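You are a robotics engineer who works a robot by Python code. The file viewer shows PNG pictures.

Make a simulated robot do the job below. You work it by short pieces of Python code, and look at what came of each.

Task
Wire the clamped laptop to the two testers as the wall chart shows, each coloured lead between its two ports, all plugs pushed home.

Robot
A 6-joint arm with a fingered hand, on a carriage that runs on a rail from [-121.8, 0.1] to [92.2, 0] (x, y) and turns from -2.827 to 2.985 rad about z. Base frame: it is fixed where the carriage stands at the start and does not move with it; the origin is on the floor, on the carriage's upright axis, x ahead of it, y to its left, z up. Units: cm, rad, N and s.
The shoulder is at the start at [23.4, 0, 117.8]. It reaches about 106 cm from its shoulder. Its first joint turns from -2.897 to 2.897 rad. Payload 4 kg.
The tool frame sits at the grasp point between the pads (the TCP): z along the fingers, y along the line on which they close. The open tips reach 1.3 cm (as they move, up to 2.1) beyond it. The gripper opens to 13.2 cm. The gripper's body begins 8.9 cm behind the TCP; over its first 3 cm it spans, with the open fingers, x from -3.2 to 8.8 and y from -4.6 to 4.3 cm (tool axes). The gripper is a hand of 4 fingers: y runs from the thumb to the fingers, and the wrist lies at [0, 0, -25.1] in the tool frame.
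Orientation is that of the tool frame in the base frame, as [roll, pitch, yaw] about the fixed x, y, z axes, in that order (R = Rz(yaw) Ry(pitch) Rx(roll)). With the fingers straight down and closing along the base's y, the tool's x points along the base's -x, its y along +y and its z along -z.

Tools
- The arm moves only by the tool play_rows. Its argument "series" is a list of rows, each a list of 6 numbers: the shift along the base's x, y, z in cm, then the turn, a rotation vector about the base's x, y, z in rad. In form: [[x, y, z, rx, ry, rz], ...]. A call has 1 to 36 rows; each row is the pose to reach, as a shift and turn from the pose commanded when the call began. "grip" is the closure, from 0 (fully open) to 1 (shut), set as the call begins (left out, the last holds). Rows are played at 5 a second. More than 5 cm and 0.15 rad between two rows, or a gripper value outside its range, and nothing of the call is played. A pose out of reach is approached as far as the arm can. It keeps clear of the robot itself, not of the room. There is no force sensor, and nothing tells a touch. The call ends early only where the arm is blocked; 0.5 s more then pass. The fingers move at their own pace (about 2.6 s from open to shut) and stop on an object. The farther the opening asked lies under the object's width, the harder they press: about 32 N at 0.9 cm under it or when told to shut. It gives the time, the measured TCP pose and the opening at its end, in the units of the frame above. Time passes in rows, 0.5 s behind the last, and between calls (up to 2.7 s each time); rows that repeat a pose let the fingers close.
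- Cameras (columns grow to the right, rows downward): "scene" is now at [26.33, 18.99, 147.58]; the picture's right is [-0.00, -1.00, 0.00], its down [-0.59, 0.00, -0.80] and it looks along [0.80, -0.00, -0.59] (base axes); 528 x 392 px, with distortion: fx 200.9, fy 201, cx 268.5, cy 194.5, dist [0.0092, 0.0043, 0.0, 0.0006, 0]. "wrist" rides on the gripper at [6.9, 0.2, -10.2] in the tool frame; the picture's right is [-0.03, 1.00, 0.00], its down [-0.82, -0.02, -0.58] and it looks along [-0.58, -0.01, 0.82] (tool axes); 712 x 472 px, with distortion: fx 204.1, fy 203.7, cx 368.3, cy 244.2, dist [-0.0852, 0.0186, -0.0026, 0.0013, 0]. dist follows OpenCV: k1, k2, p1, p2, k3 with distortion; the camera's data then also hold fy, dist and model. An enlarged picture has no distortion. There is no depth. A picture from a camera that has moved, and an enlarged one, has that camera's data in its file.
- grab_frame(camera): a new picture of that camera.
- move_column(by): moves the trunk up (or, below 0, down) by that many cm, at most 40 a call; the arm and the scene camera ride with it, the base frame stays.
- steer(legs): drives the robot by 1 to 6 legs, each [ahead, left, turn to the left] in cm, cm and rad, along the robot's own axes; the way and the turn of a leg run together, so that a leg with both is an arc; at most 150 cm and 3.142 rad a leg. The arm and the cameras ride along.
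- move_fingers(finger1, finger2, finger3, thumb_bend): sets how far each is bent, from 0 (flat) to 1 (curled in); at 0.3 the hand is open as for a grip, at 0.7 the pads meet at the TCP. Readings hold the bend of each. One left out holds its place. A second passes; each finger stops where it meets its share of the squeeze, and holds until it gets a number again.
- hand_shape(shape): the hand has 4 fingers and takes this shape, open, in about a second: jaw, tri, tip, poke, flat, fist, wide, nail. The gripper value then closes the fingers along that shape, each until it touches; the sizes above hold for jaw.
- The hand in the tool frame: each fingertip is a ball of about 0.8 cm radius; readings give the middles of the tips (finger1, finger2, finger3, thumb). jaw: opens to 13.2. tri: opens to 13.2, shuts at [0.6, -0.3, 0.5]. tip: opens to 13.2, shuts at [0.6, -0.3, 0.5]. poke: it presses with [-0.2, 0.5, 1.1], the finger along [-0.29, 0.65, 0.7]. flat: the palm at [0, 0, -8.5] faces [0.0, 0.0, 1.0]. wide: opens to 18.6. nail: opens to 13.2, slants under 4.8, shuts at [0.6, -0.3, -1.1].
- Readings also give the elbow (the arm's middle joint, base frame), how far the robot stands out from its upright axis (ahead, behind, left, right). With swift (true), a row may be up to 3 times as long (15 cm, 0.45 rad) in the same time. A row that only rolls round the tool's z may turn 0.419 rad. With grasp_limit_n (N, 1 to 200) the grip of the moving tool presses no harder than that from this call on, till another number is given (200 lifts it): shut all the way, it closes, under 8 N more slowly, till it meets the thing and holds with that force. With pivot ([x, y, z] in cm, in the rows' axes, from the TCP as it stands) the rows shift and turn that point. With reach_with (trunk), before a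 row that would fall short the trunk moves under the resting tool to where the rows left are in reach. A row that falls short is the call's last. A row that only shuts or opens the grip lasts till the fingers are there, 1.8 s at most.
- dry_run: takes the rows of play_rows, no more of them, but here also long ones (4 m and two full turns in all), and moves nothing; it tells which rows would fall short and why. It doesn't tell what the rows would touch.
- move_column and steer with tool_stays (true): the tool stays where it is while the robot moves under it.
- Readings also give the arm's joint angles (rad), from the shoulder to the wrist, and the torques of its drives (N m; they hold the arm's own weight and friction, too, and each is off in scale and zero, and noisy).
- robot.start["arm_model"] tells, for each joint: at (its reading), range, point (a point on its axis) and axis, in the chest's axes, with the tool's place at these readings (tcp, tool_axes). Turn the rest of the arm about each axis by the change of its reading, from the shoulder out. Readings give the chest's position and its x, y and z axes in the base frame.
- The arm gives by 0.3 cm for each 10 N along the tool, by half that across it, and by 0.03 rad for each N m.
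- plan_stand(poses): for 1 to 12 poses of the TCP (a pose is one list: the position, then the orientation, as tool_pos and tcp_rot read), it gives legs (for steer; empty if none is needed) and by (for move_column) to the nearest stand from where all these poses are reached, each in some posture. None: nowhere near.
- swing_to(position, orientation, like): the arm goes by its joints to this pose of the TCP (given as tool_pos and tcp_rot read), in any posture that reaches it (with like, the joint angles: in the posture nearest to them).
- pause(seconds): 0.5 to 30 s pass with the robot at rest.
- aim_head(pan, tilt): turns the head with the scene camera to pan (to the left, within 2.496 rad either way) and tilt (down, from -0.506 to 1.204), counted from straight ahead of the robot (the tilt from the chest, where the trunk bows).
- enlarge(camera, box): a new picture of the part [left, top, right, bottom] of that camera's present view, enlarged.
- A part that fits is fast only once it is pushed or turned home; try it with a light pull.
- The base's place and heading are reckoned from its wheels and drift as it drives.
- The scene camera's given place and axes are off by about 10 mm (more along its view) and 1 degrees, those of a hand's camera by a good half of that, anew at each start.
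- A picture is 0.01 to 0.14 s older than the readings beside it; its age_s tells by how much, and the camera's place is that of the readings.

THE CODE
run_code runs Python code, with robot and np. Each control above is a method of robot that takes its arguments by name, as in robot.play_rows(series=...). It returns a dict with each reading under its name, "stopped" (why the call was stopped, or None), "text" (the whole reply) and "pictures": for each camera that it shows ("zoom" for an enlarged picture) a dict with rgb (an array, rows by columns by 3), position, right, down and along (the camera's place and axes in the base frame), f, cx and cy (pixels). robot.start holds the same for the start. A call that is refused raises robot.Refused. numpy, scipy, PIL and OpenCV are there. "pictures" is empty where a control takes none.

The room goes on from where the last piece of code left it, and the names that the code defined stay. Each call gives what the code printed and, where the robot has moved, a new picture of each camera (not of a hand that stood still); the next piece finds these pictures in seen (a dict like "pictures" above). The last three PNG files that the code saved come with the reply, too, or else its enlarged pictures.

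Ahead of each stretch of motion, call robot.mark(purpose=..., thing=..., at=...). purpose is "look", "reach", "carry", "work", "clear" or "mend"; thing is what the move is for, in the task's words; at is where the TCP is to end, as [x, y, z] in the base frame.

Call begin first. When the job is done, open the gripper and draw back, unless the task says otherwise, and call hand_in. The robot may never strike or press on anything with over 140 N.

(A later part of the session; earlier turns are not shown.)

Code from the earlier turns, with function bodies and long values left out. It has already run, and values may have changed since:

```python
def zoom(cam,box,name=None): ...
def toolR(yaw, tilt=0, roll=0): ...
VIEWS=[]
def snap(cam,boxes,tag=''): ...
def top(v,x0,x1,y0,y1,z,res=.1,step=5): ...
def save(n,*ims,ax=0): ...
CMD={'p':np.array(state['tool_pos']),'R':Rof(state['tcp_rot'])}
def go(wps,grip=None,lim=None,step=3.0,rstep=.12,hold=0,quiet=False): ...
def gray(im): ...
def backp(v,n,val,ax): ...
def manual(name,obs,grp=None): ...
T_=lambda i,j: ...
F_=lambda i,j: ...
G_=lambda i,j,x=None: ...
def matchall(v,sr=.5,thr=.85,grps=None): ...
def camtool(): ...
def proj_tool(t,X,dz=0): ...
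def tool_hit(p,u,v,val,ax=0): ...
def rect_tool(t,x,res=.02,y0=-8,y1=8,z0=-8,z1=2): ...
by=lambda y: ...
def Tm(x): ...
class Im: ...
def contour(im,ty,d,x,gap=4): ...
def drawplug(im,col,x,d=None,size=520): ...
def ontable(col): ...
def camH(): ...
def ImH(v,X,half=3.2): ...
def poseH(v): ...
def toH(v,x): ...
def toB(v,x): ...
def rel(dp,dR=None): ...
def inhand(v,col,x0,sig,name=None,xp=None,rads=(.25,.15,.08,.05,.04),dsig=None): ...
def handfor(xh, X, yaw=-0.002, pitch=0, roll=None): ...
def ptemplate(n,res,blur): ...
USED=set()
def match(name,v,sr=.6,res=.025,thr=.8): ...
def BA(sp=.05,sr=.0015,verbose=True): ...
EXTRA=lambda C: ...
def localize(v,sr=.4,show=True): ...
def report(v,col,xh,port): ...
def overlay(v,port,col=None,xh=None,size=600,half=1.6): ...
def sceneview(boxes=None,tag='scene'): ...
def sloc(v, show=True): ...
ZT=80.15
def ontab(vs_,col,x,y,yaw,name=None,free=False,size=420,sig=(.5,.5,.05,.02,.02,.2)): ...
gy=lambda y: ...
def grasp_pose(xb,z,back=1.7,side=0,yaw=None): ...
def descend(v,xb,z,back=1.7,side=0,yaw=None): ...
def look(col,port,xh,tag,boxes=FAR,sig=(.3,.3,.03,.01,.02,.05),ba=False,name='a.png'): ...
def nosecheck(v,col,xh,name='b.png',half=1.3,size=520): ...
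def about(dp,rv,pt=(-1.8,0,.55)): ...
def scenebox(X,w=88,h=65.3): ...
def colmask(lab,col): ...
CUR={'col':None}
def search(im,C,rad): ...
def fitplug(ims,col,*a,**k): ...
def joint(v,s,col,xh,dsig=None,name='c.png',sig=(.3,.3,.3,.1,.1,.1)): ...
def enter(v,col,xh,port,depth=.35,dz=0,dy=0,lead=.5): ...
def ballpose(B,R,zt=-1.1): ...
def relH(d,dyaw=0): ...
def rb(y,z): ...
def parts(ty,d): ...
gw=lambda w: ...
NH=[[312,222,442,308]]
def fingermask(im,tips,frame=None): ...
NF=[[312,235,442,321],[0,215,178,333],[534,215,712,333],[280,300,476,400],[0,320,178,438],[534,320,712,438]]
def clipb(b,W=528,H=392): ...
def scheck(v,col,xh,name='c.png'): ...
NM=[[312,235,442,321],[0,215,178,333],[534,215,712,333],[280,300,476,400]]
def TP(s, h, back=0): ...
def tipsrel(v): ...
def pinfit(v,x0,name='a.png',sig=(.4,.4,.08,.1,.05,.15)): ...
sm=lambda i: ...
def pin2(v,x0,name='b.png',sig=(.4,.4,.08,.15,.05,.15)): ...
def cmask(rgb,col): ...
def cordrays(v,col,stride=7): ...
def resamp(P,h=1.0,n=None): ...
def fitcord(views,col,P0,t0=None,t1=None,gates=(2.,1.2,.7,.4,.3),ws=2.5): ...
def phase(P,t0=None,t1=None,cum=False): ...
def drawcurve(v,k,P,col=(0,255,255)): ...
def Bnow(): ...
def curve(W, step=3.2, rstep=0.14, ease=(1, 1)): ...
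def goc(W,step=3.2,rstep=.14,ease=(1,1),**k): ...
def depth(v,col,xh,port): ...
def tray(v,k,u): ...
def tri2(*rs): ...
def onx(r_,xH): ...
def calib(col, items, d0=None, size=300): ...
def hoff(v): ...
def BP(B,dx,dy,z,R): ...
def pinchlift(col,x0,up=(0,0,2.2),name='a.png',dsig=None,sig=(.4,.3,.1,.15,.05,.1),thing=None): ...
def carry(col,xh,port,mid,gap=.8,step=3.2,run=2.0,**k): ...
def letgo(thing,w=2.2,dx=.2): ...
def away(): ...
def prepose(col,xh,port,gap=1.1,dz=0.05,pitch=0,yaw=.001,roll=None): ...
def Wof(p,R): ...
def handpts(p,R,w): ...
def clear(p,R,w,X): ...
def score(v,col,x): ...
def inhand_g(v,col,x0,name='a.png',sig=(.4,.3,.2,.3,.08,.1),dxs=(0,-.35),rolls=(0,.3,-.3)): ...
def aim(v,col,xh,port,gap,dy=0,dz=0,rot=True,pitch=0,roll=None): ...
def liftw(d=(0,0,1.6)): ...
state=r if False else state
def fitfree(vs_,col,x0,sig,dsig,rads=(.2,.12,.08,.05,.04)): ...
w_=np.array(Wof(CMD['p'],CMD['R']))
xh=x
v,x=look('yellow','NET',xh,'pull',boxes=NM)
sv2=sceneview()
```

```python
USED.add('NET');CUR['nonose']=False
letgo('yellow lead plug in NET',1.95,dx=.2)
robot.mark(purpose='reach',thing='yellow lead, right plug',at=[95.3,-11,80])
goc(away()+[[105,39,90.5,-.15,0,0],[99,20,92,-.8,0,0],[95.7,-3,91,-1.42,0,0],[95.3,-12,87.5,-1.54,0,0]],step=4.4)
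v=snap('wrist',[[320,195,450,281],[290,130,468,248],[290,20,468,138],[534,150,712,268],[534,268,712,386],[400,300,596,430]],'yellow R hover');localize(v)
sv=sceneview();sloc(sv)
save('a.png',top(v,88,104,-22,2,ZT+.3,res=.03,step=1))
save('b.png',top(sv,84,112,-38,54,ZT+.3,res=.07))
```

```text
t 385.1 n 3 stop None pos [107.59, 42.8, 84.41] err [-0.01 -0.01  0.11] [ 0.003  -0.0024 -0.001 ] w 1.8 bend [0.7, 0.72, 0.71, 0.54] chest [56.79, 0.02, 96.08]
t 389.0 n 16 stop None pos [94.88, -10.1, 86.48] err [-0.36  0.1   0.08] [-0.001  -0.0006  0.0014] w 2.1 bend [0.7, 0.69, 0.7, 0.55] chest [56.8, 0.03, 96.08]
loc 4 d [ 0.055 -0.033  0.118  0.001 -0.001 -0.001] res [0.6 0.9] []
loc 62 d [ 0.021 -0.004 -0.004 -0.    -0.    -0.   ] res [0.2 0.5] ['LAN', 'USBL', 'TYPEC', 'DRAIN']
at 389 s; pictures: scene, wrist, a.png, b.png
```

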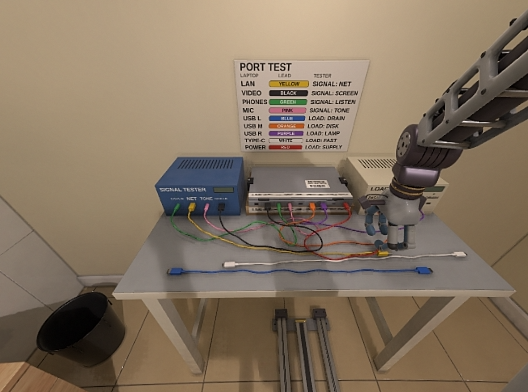

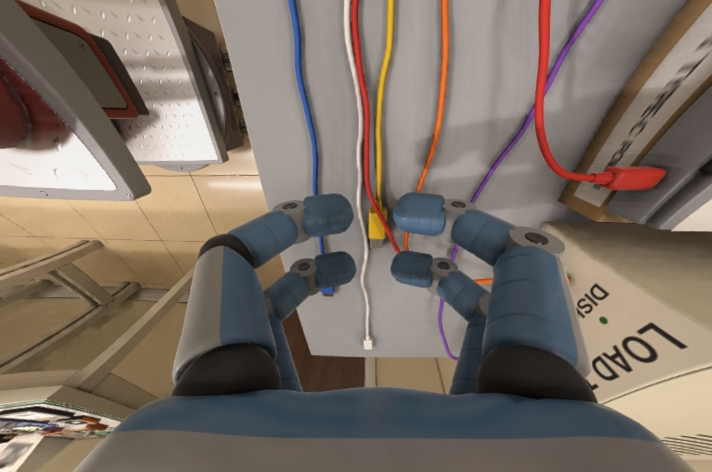

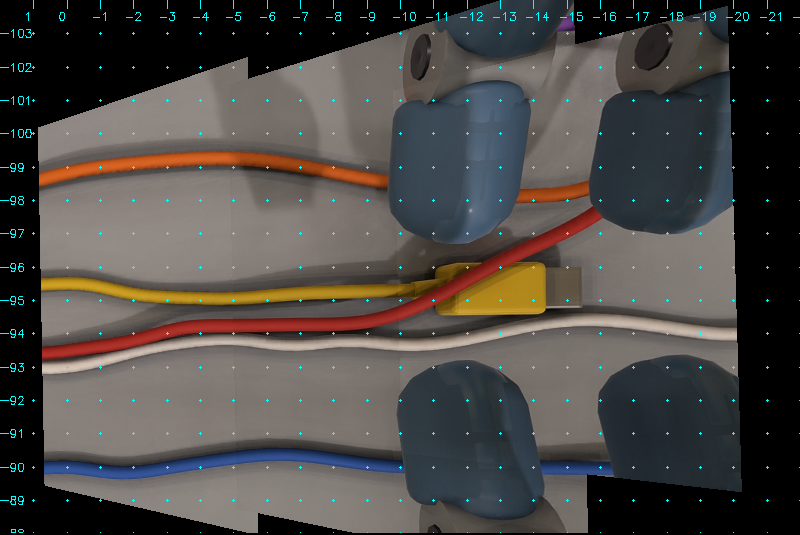

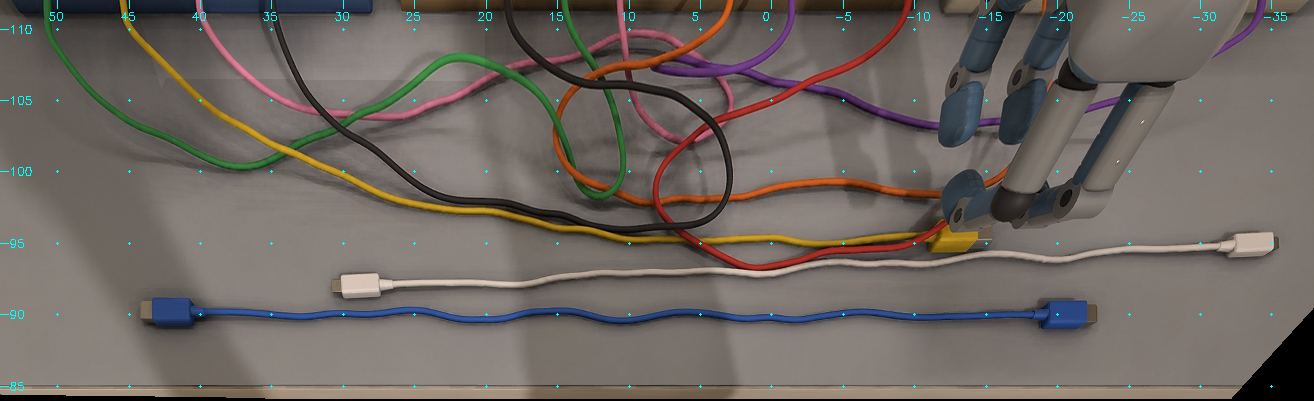

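```python
vw=snap('wrist',[[300,150,450,250],[330,220,480,320],[430,220,580,320],[300,60,450,160],[300,0,450,100],[400,60,550,160],[520,220,670,320]],'cords');vw['d']=v['d']
Vs=[VIEWS[177],VIEWS[185],VIEWS[172],VIEWS[176],vw,sv]
Pr=np.array([[108,-19.95,85.22],[104,-19.3,84.7],[100,-17.5,83.5],[97,-14.5,82.6],[95,-11,81.7],[94.3,-7,81],[93.8,-2,80.7],[93.4,1,80.7],[95,5,81.3],[97,7,83],[100,5,84],[102,-2,84.5],[104.5,-6,85],[108,-6.45,85.22]])
Pr=fitcord(Vs,'red',Pr,t0=[-1,0,0],t1=[1,0,0]);print(Pr[::2].round(1), np.linalg.norm(np.diff(Pr,axis=0),axis=1).sum())
Po=np.array([[108,-15.35,85.22],[104,-15.5,84.3],[100.5,-15.5,82.3],[98.4,-13,80.6],[98.5,-9,80.4],[99.2,-4,80.4],[98.5,1,80.4],[98,6,80.4]])
Po=fitcord(Vs,'orange',Po,t0=[-1,0,0]);print(Po[::2].round(1))
xy=ontab([vw,sv],'yellow',95.35,-12.7,-1.555,name='a.png');o=hoff(v);print(o)
save('b.png',top(vw,88,104,-26,2,ZT+.25,res=.03,step=1),top(VIEWS[177],88,104,-26,2,ZT+.25,res=.03,step=1))
```

```text
[[108.  -20.   85.2]
 [105.9 -19.9  85.2]
 [103.9 -19.3  84.8]
 [102.  -18.5  84.3]
 [100.3 -17.3  83.7]
 [ 98.8 -15.9  83.1]
 [ 97.4 -14.5  82.5]
 [ 96.3 -12.8  81.9]
 [ 95.3 -11.   81.4]
 [ 94.4  -9.1  81.1]
 [ 94.3  -7.   80.9]
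 [ 94.3  -4.8  80.8]
 [ 94.   -2.7  80.7]
 [ 93.6  -0.7  80.4]
 [ 93.4   1.4  80.3]
 [ 93.9   3.5  80.6]
 [ 94.6   5.4  81.1]
 [ 95.5   7.3  81.6]
 [ 96.7   8.6  82.6]
 [ 97.9   8.   84.1]
 [ 98.5   6.3  85.3]
 [ 98.8   4.3  86. ]
 [ 99.1   2.3  86.5]
 [ 99.7   0.3  86.9]
 [100.6  -1.6  86.9]
 [101.8  -3.4  86.5]
 [103.2  -4.9  86. ]
 [104.9  -6.   85.5]
 [106.9  -6.5  85.2]] 60.513338113587544
[[108.  -15.3  85.2]
 [105.9 -15.2  85. ]
 [103.9 -15.5  84.8]
 [101.8 -15.8  84.5]
 [ 99.9 -15.7  83.8]
 [ 98.4 -15.   82.6]
 [ 97.9 -13.4  81.4]
 [ 98.2 -11.5  80.7]
 [ 98.6  -9.5  80.3]
 [ 99.   -7.4  80.3]
 [ 99.2  -5.4  80.5]
 [ 99.2  -3.3  80.6]
 [ 99.   -1.2  80.6]
 [ 98.6   0.8  80.4]
 [ 98.3   2.9  80.3]
 [ 98.1   5.   80.4]]
yellow front [ 95.335 -13.851  80.694  -0.011   0.006  -1.559] sd [0.   0.01 0.01 0.01 0.   0.  ] 
[ 0.45727724 -0.01454723  0.        ]
at 389 s; pictures: a.png, b.png
```

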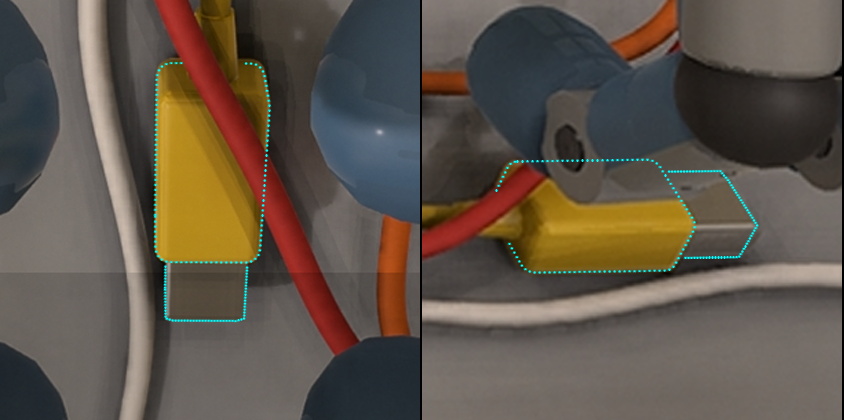

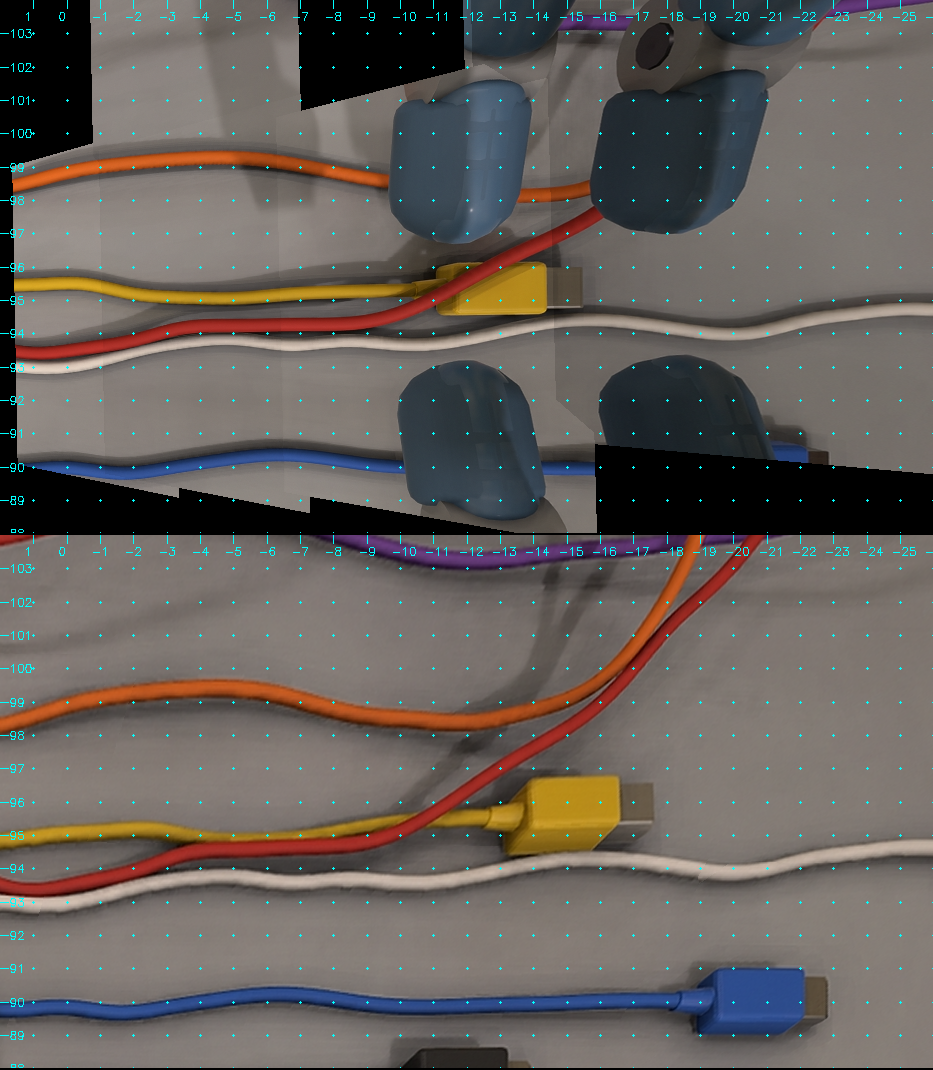

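```python
robot.mark(purpose='reach',thing='yellow lead, right plug, between the red and white cords',at=[96.2,-18.4,80])
yw=-1.56;ox=.3
goc([Wof(CMD['p'],CMD['R']),[95.9+ox,-17.5,86.7,yw,0,0],[96.2+ox,-20.1,84.5,yw,0,0],[96.2+ox,-20.2,81.15,yw,0,0]],step=2.4,grip=gw(.45))
v=snap('wrist',[[300,170,450,270],[290,130,468,248],[290,20,468,138],[534,150,712,268],[534,268,712,386],[400,300,596,430]],'yellow R landed');localize(v)
o=hoff(v);print(o,poseH(v)[0],state['fingertips'])
save('a.png',top(v,88,104,-24,-4,ZT+.3,res=.025,step=1))
```

```text
t 391.2 n 8 stop None pos [96.34, -18.32, 79.97] err [-0.14  0.08 -0.08] [0.003  0.0006 0.0014] w 0.41 bend [0.73, 0.73, 0.74, 0.6] chest [56.8, 0.03, 96.08]
loc 1 d [-0.019  0.073 -0.022 -0.001  0.     0.001] res [0.1 0.1] ['FAST']
[0.20163072 0.04482852 0.        ] [ 96.27893627 -18.44493342  80.08044886] [[1.75, 1.11, -1.03], [-1.86, 1.02, -1.06], [-1.81, -0.9, -1.1], [1.79, -1.02, -1.14]]
at 391 s; pictures: scene, wrist, a.png
```

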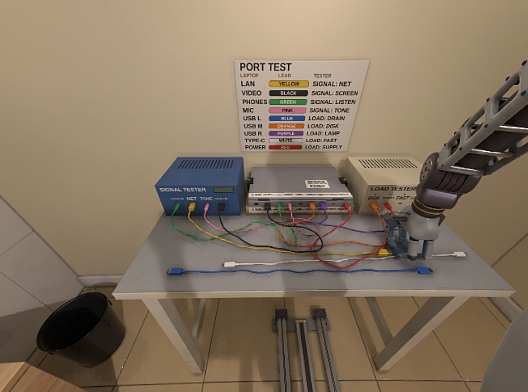

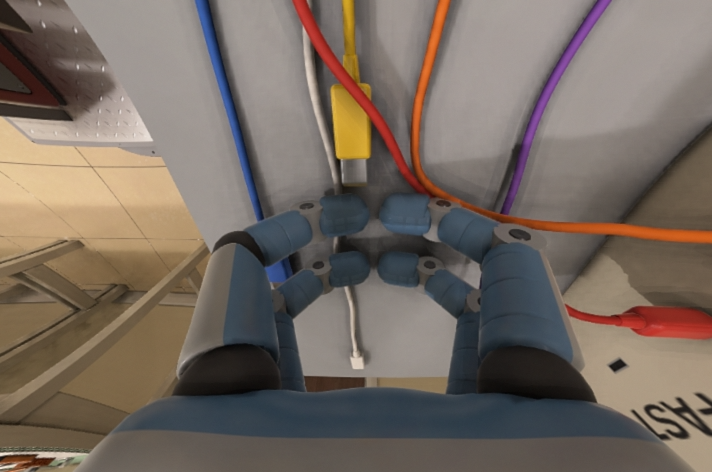

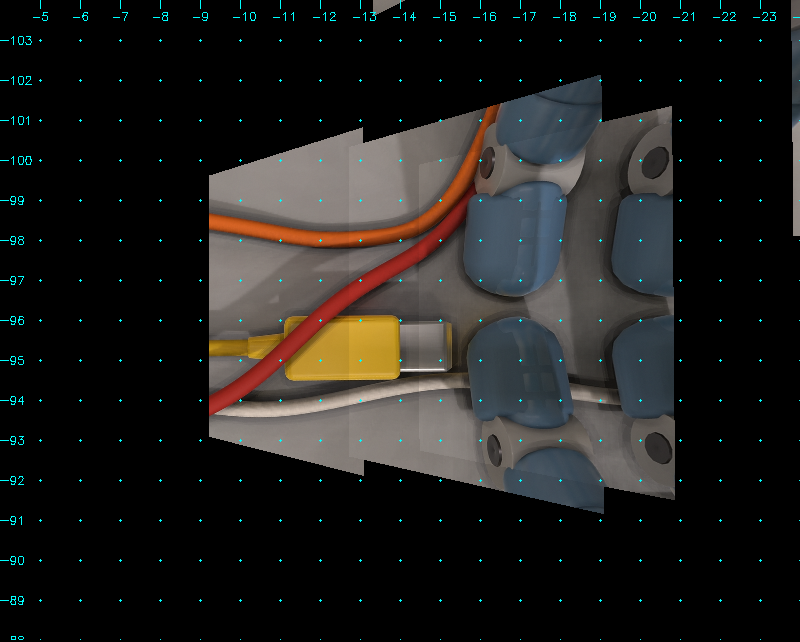

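```python
R_=toolR(yw,0,0)
go([BP([95.95+.2,-20.2],0,0,81.05,R_)+(.5,),BP([95.35+.15,-20.1],0,0,81.05,R_)+(.35,),BP([95.35+.15,-16.5],0,0,81.05,R_)+(1.2,)],grip=gw(2.2))
v=snap('wrist',[[300,170,450,270],[290,130,468,248],[290,20,468,138],[534,150,712,268],[534,268,712,386],[400,300,596,430]],'yellow R slide');localize(v)
o=hoff(v);print(o,poseH(v)[0],state['fingertips'])
save('a.png',v['tiles'][0]['rgb'])
```

```text
t 392.9 n 6 stop None pos [95.47, -14.66, 79.98] err [-0.01  0.04  0.03] [0.001  0.0006 0.0014] w 2.13 bend [0.69, 0.7, 0.71, 0.53] chest [56.8, 0.03, 96.08]
no marks
[0.12748514 0.12886864 0.        ] [ 95.35308185 -14.82897355  79.98524716] [[1.84, 1.94, -1.12], [-1.81, 1.69, -1.22], [-1.81, -1.7, -1.22], [1.78, -1.75, -1.21]]
at 393 s; pictures: scene, wrist, a.png
```

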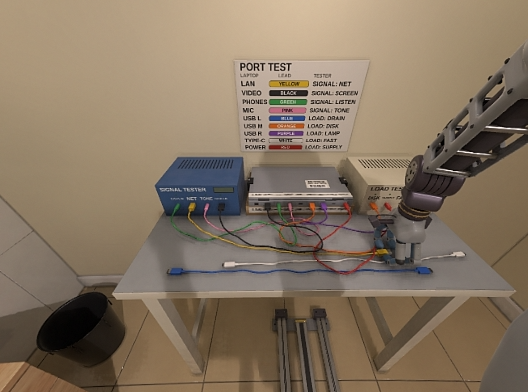

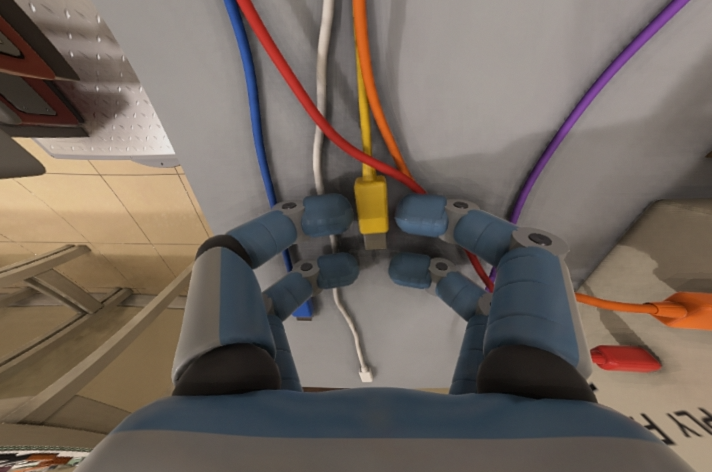

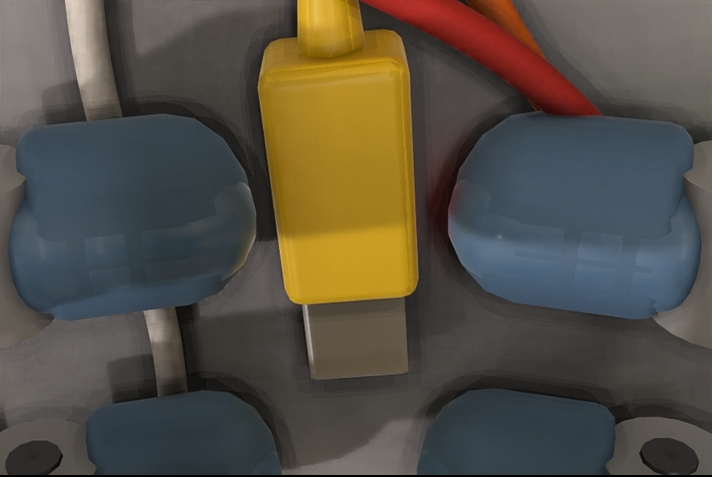

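```python
sv=sceneview();sloc(sv)
vw=snap('wrist',[[280,100,458,218],[200,0,378,118],[340,0,518,118],[430,190,608,308],[534,250,712,368],[300,170,450,270]],'cords')
save('b.png',top(sv,84,112,-38,34,ZT+.3,res=.055))
save('a.png',np.concatenate([vw['tiles'][1]['rgb'],vw['tiles'][2]['rgb']],1),np.concatenate([vw['tiles'][0]['rgb'],vw['tiles'][3]['rgb']],1))
```

```text
loc 65 d [ 0.007  0.002 -0.006 -0.    -0.     0.   ] res [0.2 0.5] ['LAN', 'USBL', 'TYPEC']
at 393 s; pictures: b.png, a.png
```

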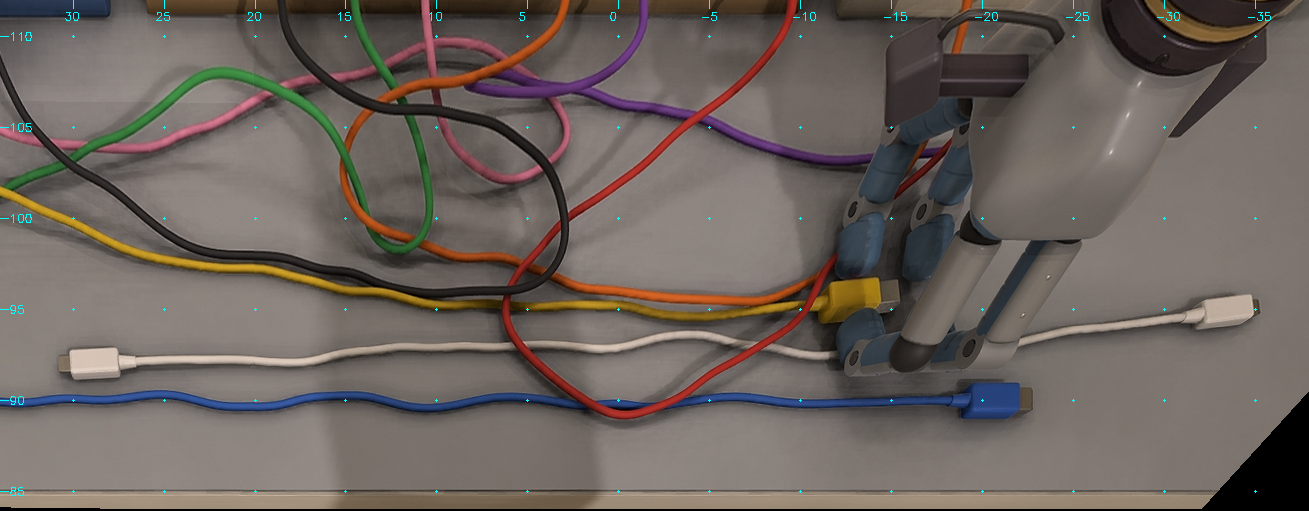

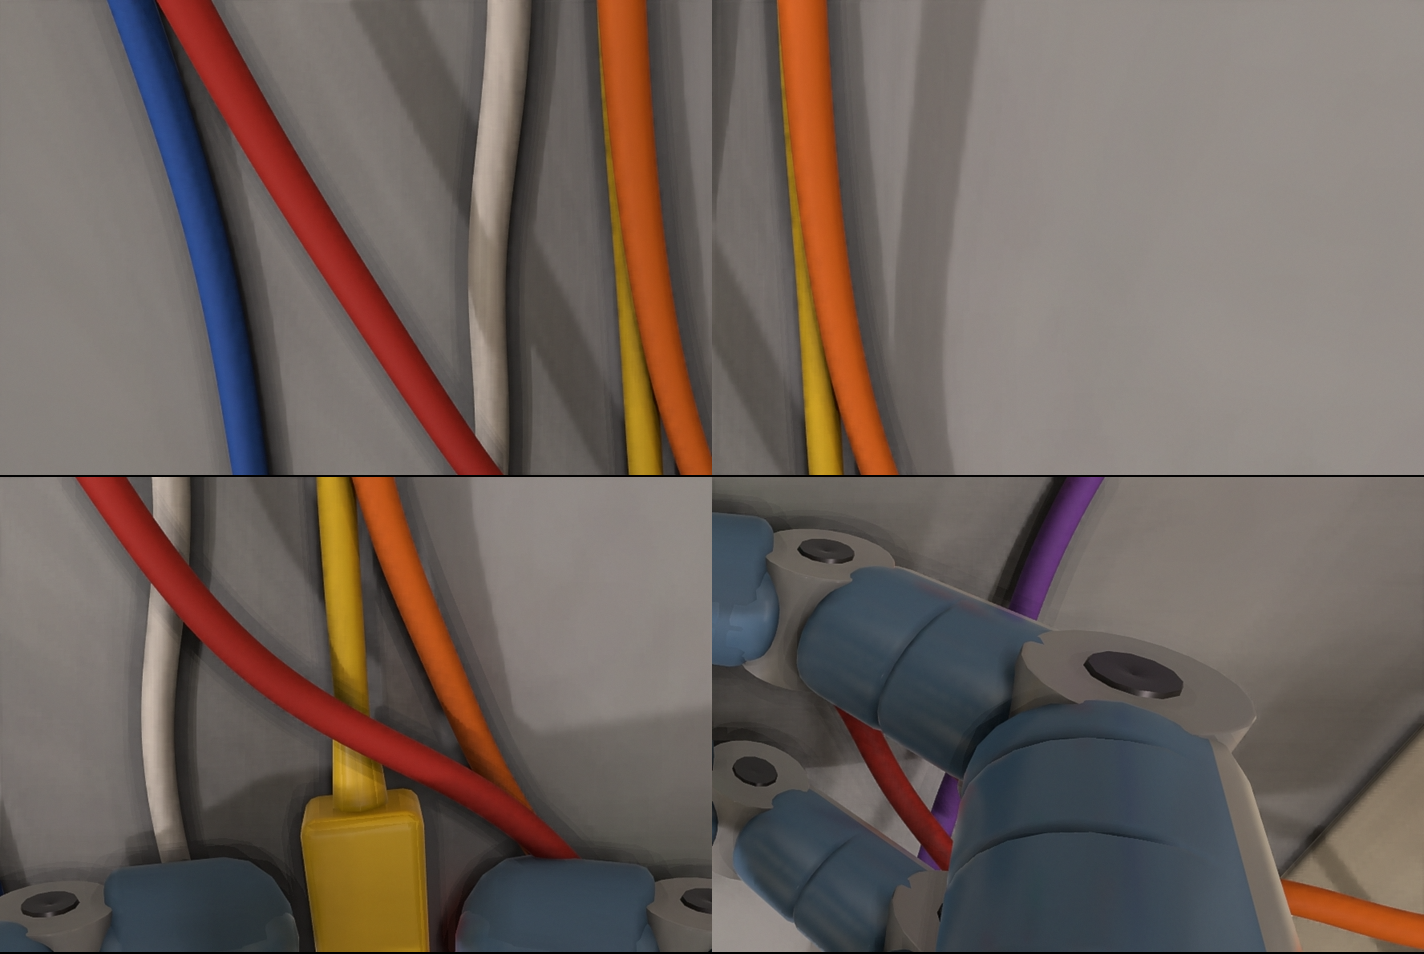

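```python
go([BP([95.35+.08,-11.95],0,0,81.08,R_)+(1.2,)])
v=snap('wrist',[[300,170,450,270],[290,130,468,248],[290,20,468,138],[534,150,712,268],[534,268,712,386],[400,300,596,430]],'yellow R slide');localize(v)
o=hoff(v);print(o,poseH(v)[0],state['fingertips'])
save('a.png',v['tiles'][0]['rgb'],v['tiles'][1]['rgb'],ax=1)
```

```text
t 394.1 n 4 stop None pos [95.39, -10.27, 80.06] err [-0.02 -0.12  0.08] [ 0.002  -0.0026 -0.0026] w 2.17 bend [0.68, 0.69, 0.69, 0.53] chest [56.8, 0.01, 96.08]
no marks
[-0.10491928  0.20118525  0.        ] [ 95.51548627 -10.35129015  80.14659692] [[1.81, 1.96, -0.93], [-1.71, 1.93, -1.16], [-1.78, -1.94, -1.08], [1.79, -1.83, -1.08]]
at 394 s; pictures: scene, wrist, a.png
```

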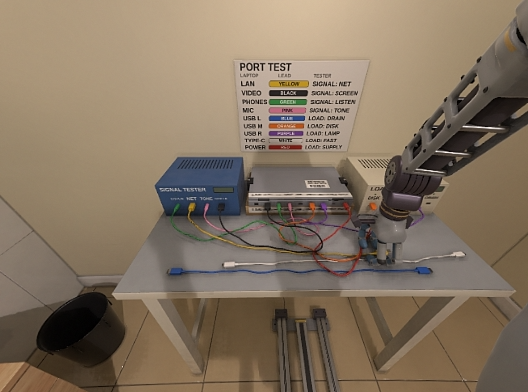

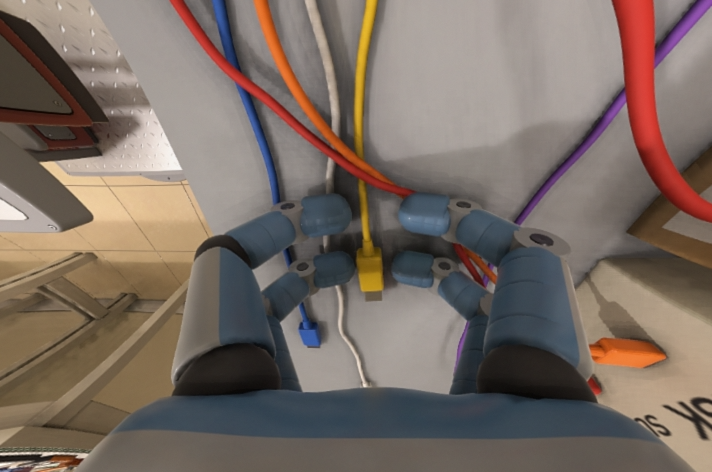

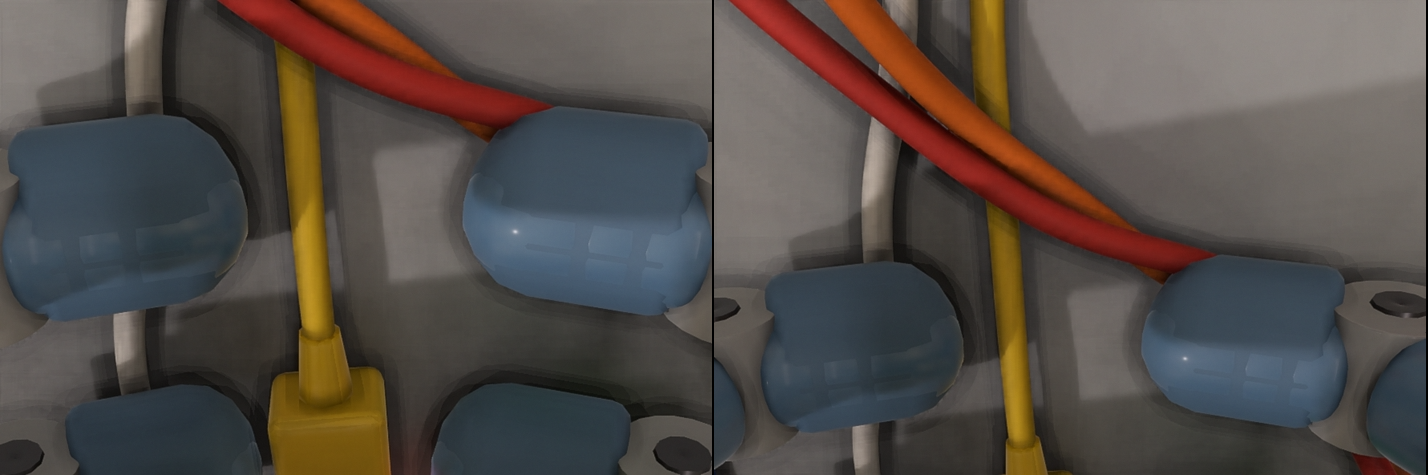

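```python
go([BP([95.35-.03,-11.95],0,0,81.05,toolR(yw+.035,0,0))],grip=1.0,lim=20,hold=3)
v=snap('wrist',NH,'yellow R held');xh=inhand_g(v,'yellow',[3.7,0,.85,0,0,0])
sv=sceneview();sloc(sv)
save('b.png',top(sv,84,112,-38,34,ZT+.3,res=.055))
```

```text
t 395.3 n 4 stop None pos [95.39, -10.06, 79.88] err [ 0.15  0.09 -0.07] [ 0.0083 -0.0063 -0.0086] w 1.17 bend [0.67, 0.71, 0.71, 0.61] chest [56.79, 0.02, 96.08]
yellow in hand [ 3.506  0.043  0.8   -0.01  -0.04   0.004] sd [0.021 0.003 0.018 0.006 0.004 0.002] scores [0.77, 0.76, 0.75, 0.73, 0.73, 0.73]
loc 63 d [ 0.023 -0.007  0.001 -0.    -0.    -0.   ] res [0.2 0.4] ['LAN', 'USBL', 'TYPEC', 'DRAIN']
at 396 s; pictures: scene, wrist, a.png, b.png
```

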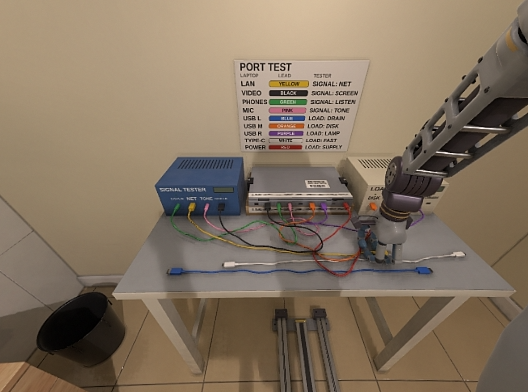

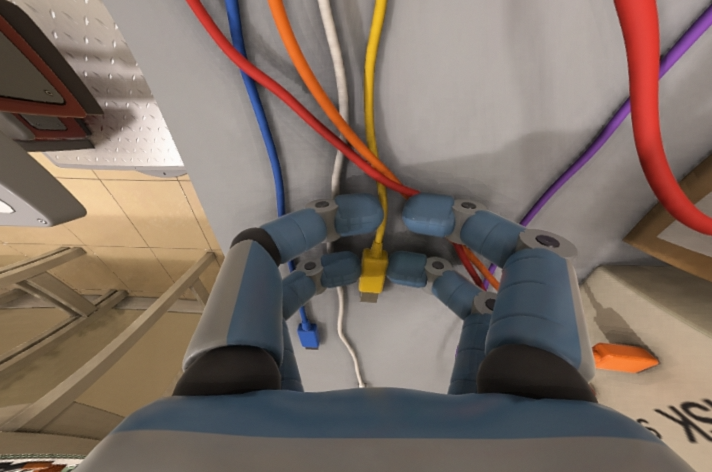

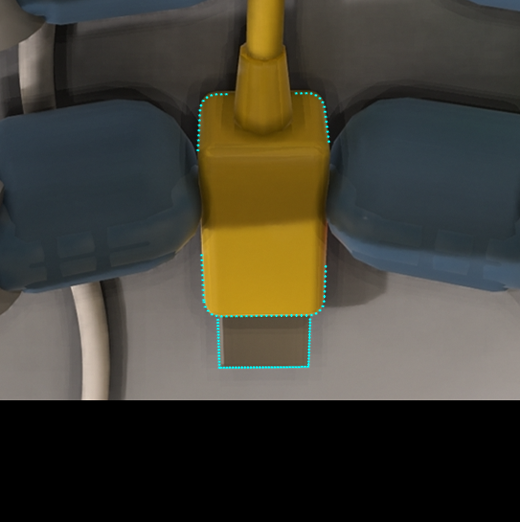

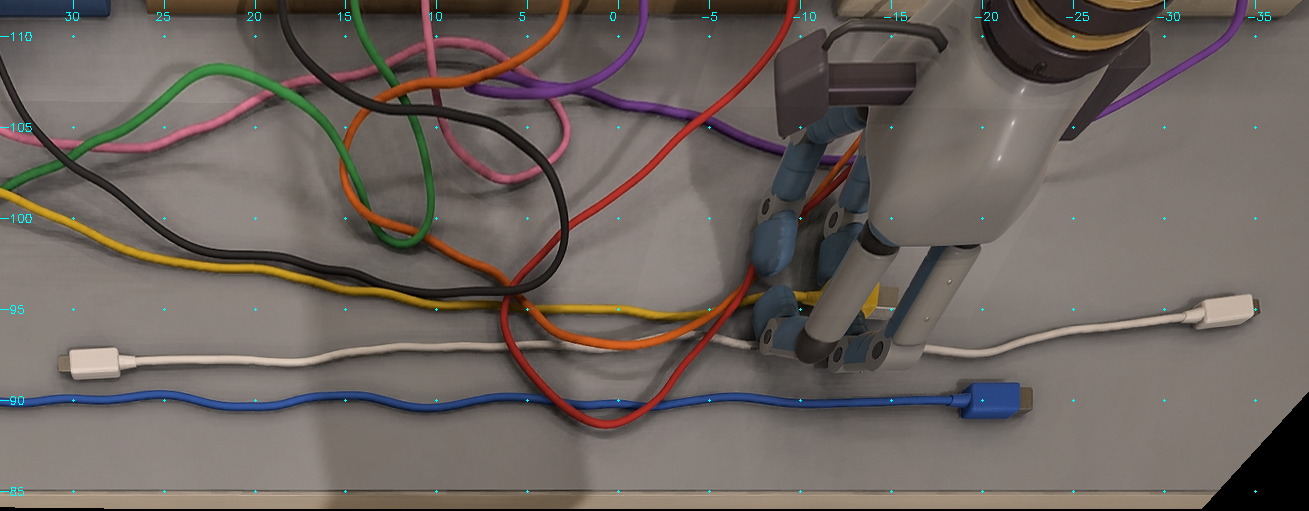

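```python
r=robot.grab_frame(camera='wrist');print(r.get('bend'),r.get('fingertips'),r.get('width'),r.get('tool_pos'))
v=snap('wrist',NH+[[300,170,450,270]],'yellow R held');xh=inhand_g(v,'yellow',[3.6,0,.85,0,0,0],dxs=(0,),rolls=(0,))
save('b.png',v['tiles'][1]['rgb'])
```

```text
None None None None
yellow in hand [ 3.429 -0.189  0.846  0.002 -0.049 -0.135] sd [0.02  0.003 0.017 0.007 0.004 0.002] scores [0.69]
at 396 s; pictures: a.png, b.png
```

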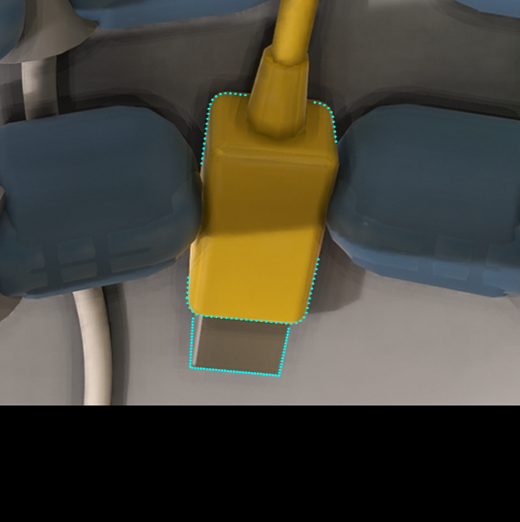

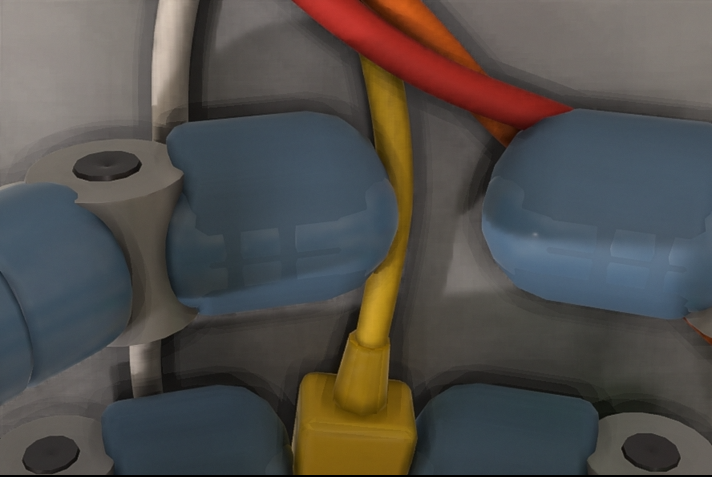

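```python
robot.mark(purpose='mend',thing='yellow lead, right plug',at=[95.3,-9.8,80.1])
go([BP([95.35+.02,-11.9],0,0,81.2,toolR(yw,-.04,.03)),BP([95.35+.02,-11.65],0,0,81.2,toolR(yw,-.04,.03))],grip=gw(1.95),hold=1)
print(state['fingertips'])
v=snap('wrist',NH+[[300,170,450,270],[560,320,680,400]],'yellow R open');x=inhand_g(v,'yellow',[3.7,0,.8,0,0,0],dxs=(0,),rolls=(0,))
save('b.png',v['tiles'][1]['rgb'],v['tiles'][2]['rgb'],ax=1)
```

```text
t 397.3 n 3 stop None pos [95.34, -9.69, 80.19] err [-0.04  0.12  0.02] [ 0.     -0.0016 -0.0009] w 1.96 bend [0.68, 0.7, 0.7, 0.54] chest [56.8, 0.03, 96.08]
[[1.84, 1.88, -0.94], [-1.77, 1.8, -1.11], [-1.76, -1.74, -1.06], [1.71, -1.83, -1.08]]
yellow in hand [ 3.677  0.007  0.626 -0.029 -0.051 -0.036] sd [0.017 0.003 0.014 0.005 0.003 0.001] scores [0.77]
at 397 s; pictures: scene, wrist, a.png, b.png
```

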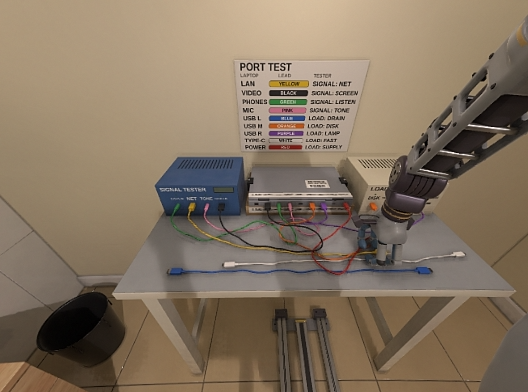

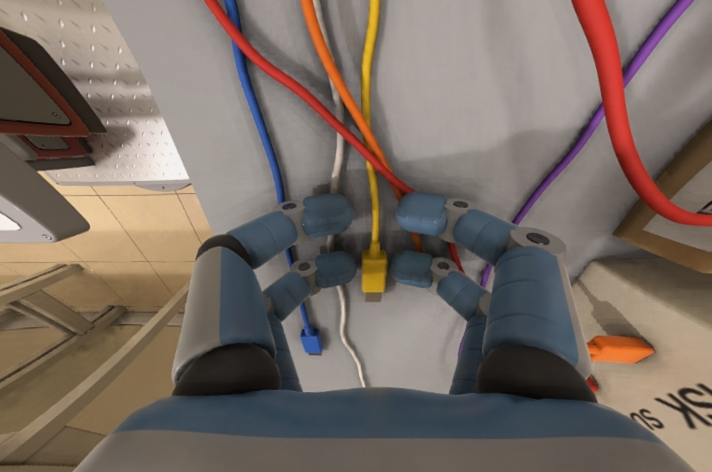

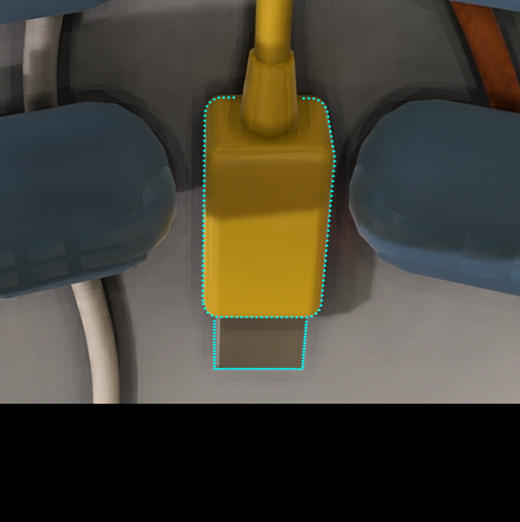

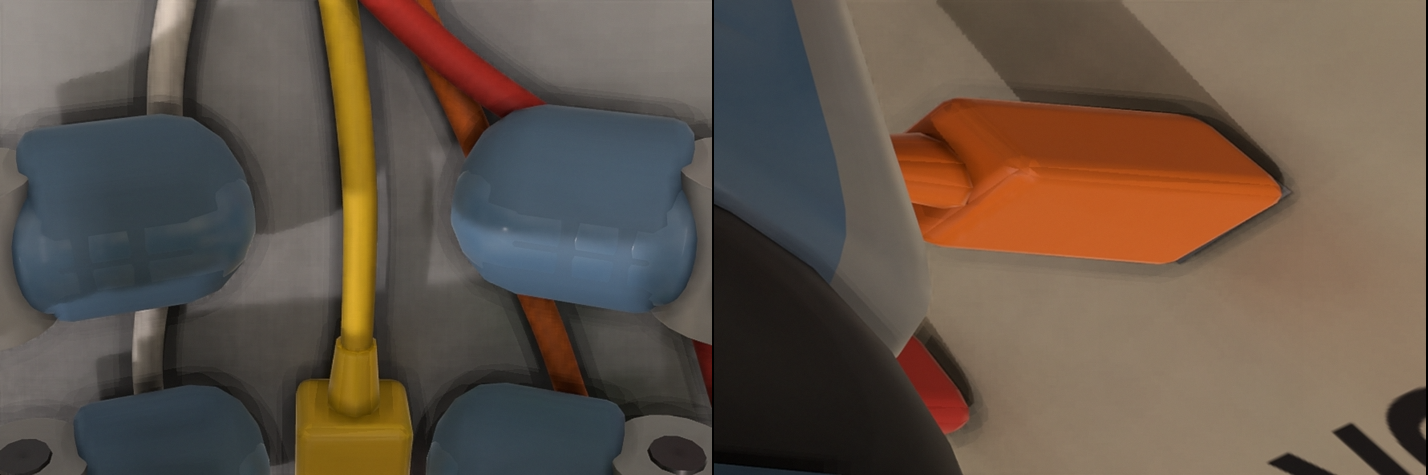

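```python
go([BP([95.35+.06,-11.62],0,0,81.1,toolR(yw-.02,-.04,.03))],grip=1.0,lim=20,hold=3)
print(state['fingertips'])
v=snap('wrist',NH+[[300,170,450,270]],'yellow R held');xh=inhand_g(v,'yellow',[3.7,0,.8,0,0,0],dxs=(0,),rolls=(0,))
save('b.png',v['tiles'][1]['rgb'])
```

```text
t 398.6 n 4 stop None pos [95.3, -9.65, 80.11] err [-0.16  0.13  0.04] [ 0.001  -0.0006  0.0002] w 0.09 bend [0.74, 0.71, 0.71, 0.63] chest [56.8, 0.03, 96.08]
[[1.82, 0.62, -0.87], [-1.87, 1.56, -1.02], [-1.8, -1.39, -1.01], [1.82, -0.74, -0.92]]
yellow in hand [ 3.753  0.054  0.784 -0.038 -0.092  0.011] sd [0.023 0.003 0.019 0.006 0.003 0.002] scores [0.76]
at 399 s; pictures: scene, wrist, a.png, b.png
```

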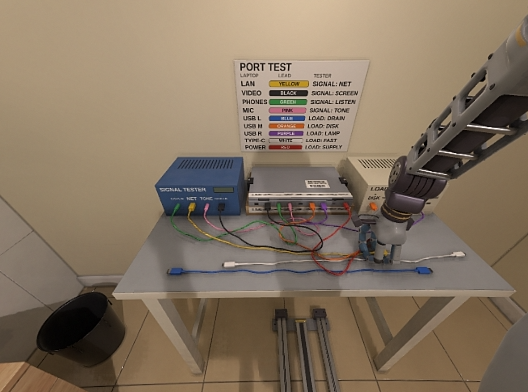

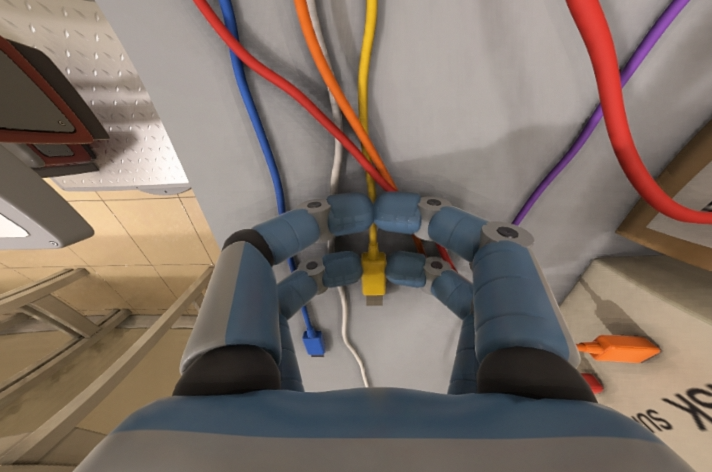

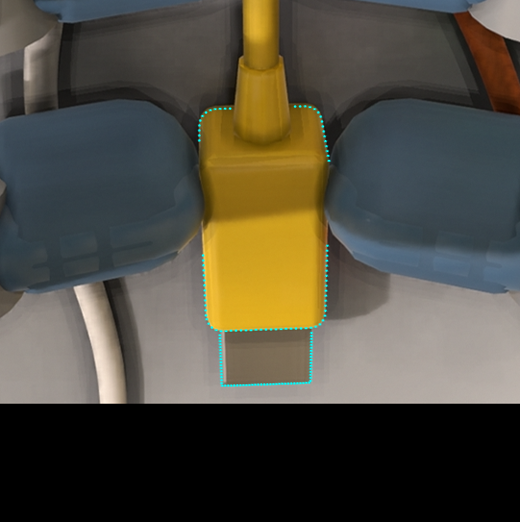

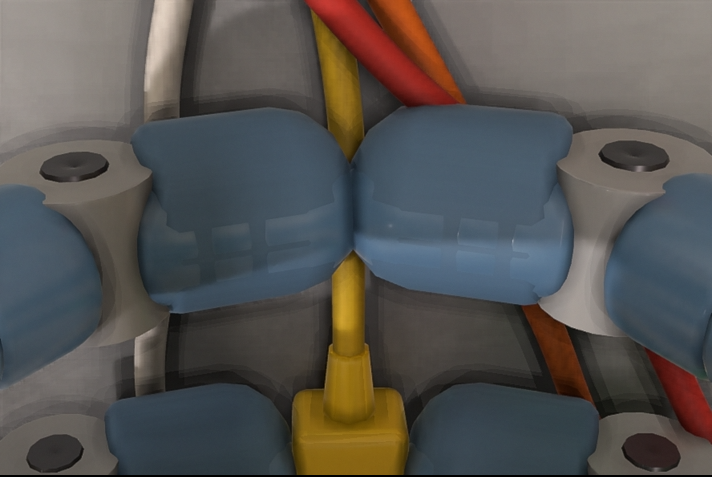

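```python
v=snap('wrist',NH+[[300,170,450,270]],'yellow R held');xh=inhand_g(v,'yellow',xh,dxs=(0,),rolls=(0,))
```

```text
yellow in hand [ 3.735  0.026  0.946 -0.019 -0.159  0.002] sd [0.022 0.004 0.014 0.008 0.022 0.003] scores [0.54]
at 399 s; pictures: a.png
```

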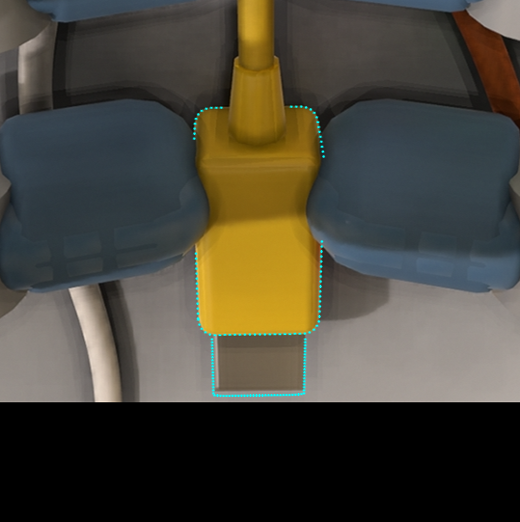

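```python
xh=np.array([3.72,.03,.85,-.02,-.09,0])
pp=prepose('yellow',xh,'LAN',gap=.8,dz=0.15,roll=-.04,pitch=.03)
robot.mark(purpose='carry',thing='yellow lead plug to LAN',at=pp[0].tolist())
lift,w1=liftw((-.2,0,1.5))
go(lift+curve([w1,[93.3,-11.6,85.5,-1.7,0,0],[88,-9.5,92,-1.9,0,0],[82.5,-5.5,98,-2.0,0,0]],step=2.6,ease=(0,1)),rstep=.149)
v=snap('wrist',NH,'yellow R up');x=inhand_g(v,'yellow',xh,dxs=(0,),rolls=(0,))
z=zoom('scene',[230,180,460,300]);save('b.png',z['rgb'])
```

```text
t 401.8 n 12 stop None pos [83.17, -4.07, 96.86] err [-0.08 -0.21 -0.04] [-0.002  -0.0019  0.0024] w 0.02 bend [0.75, 0.73, 0.72, 0.62] chest [56.8, 0.03, 96.08]
yellow in hand [ 3.837  0.013  0.864  0.    -0.12   0.006] sd [0.032 0.003 0.026 0.007 0.004 0.003] scores [0.76]
at 402 s; pictures: scene, wrist, a.png, b.png
```

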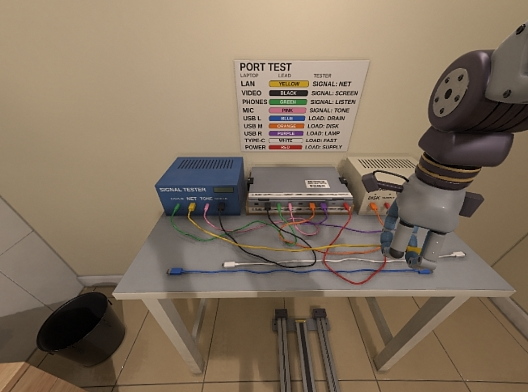

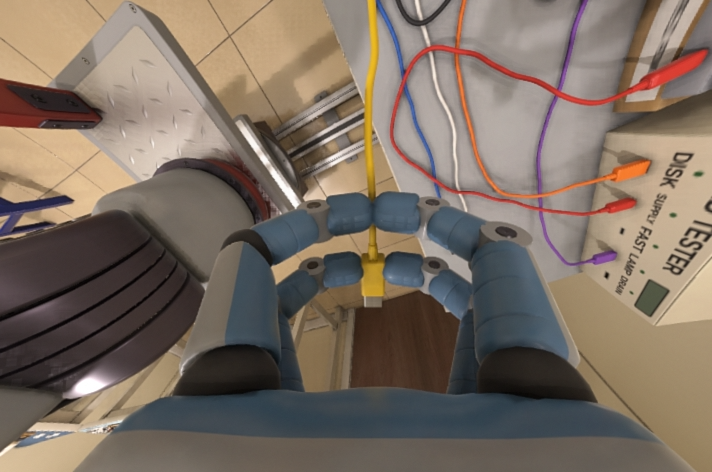

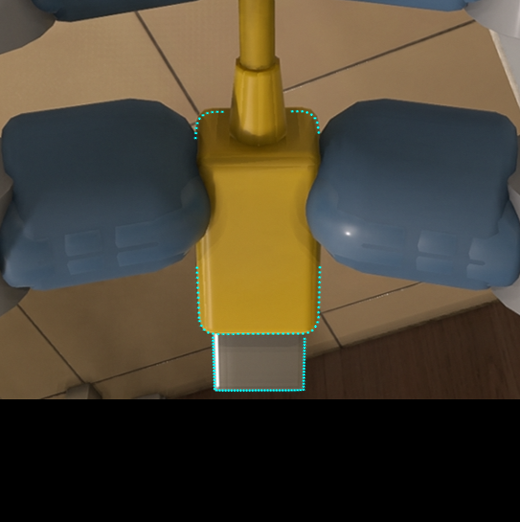

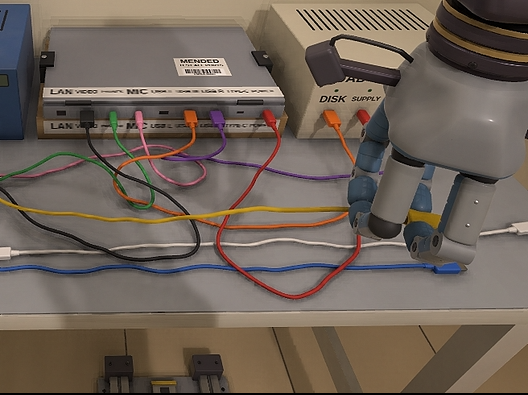

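```python
xh=x
pp=prepose('yellow',xh,'LAN',gap=.8,dz=0.2,roll=-.04,pitch=.03);we=Wof(*pp);print(np.round(we,2))
goc([Wof(CMD['p'],CMD['R']),[92,-9,99,-1.7,0,0],[102,-9.5,98.5,-1.15,0,0],[106.5,-3,96.5,-.5,0,0],[108,8,94,.3,0,0],[107,17,92,.5,0,0],[105.5,22.3,90,.25,-.07,0],[we[0]-1.6,we[1]+.2,we[2]+1.3,.03,*we[4:]],we],step=3.6)
v,x=look('yellow','LAN',xh,'pre',boxes=NF)
sv2=sceneview();sloc(sv2)
save('b.png',top(sv2,84,112,-20,58,ZT+.3,res=.07))
```

```text
[107.35  22.38  86.    -0.    -0.15  -0.04]
t 407.5 n 26 stop None pos [105.38, 22.37, 85.11] err [-0.02  0.02 -0.07] [0.     0.0035 0.0008] w 0.02 bend [0.75, 0.73, 0.72, 0.62] chest [56.8, 0.03, 96.08]
loc 19 d [ 0.096  0.033  0.047 -0.    -0.002 -0.002] res [0.5 1.6] ['TYPEC']
yellow in hand [ 3.824  0.009  0.889 -0.003 -0.129  0.005] sd [0.023 0.003 0.019 0.006 0.004 0.003] tip [5.014 0.015 1.043] 
tip-port [-0.818 -0.057  0.236] front-port [-2.018 -0.058  0.263] rpy [-0.043  0.023  0.001]
hand-cmd [-0.01 -0.06  0.01]
loc 47 d [ 0.016  0.     0.001 -0.    -0.    -0.   ] res [0.2 0.9] ['USBL', 'TYPEC']
at 408 s; pictures: scene, wrist, a.png, b.png
```

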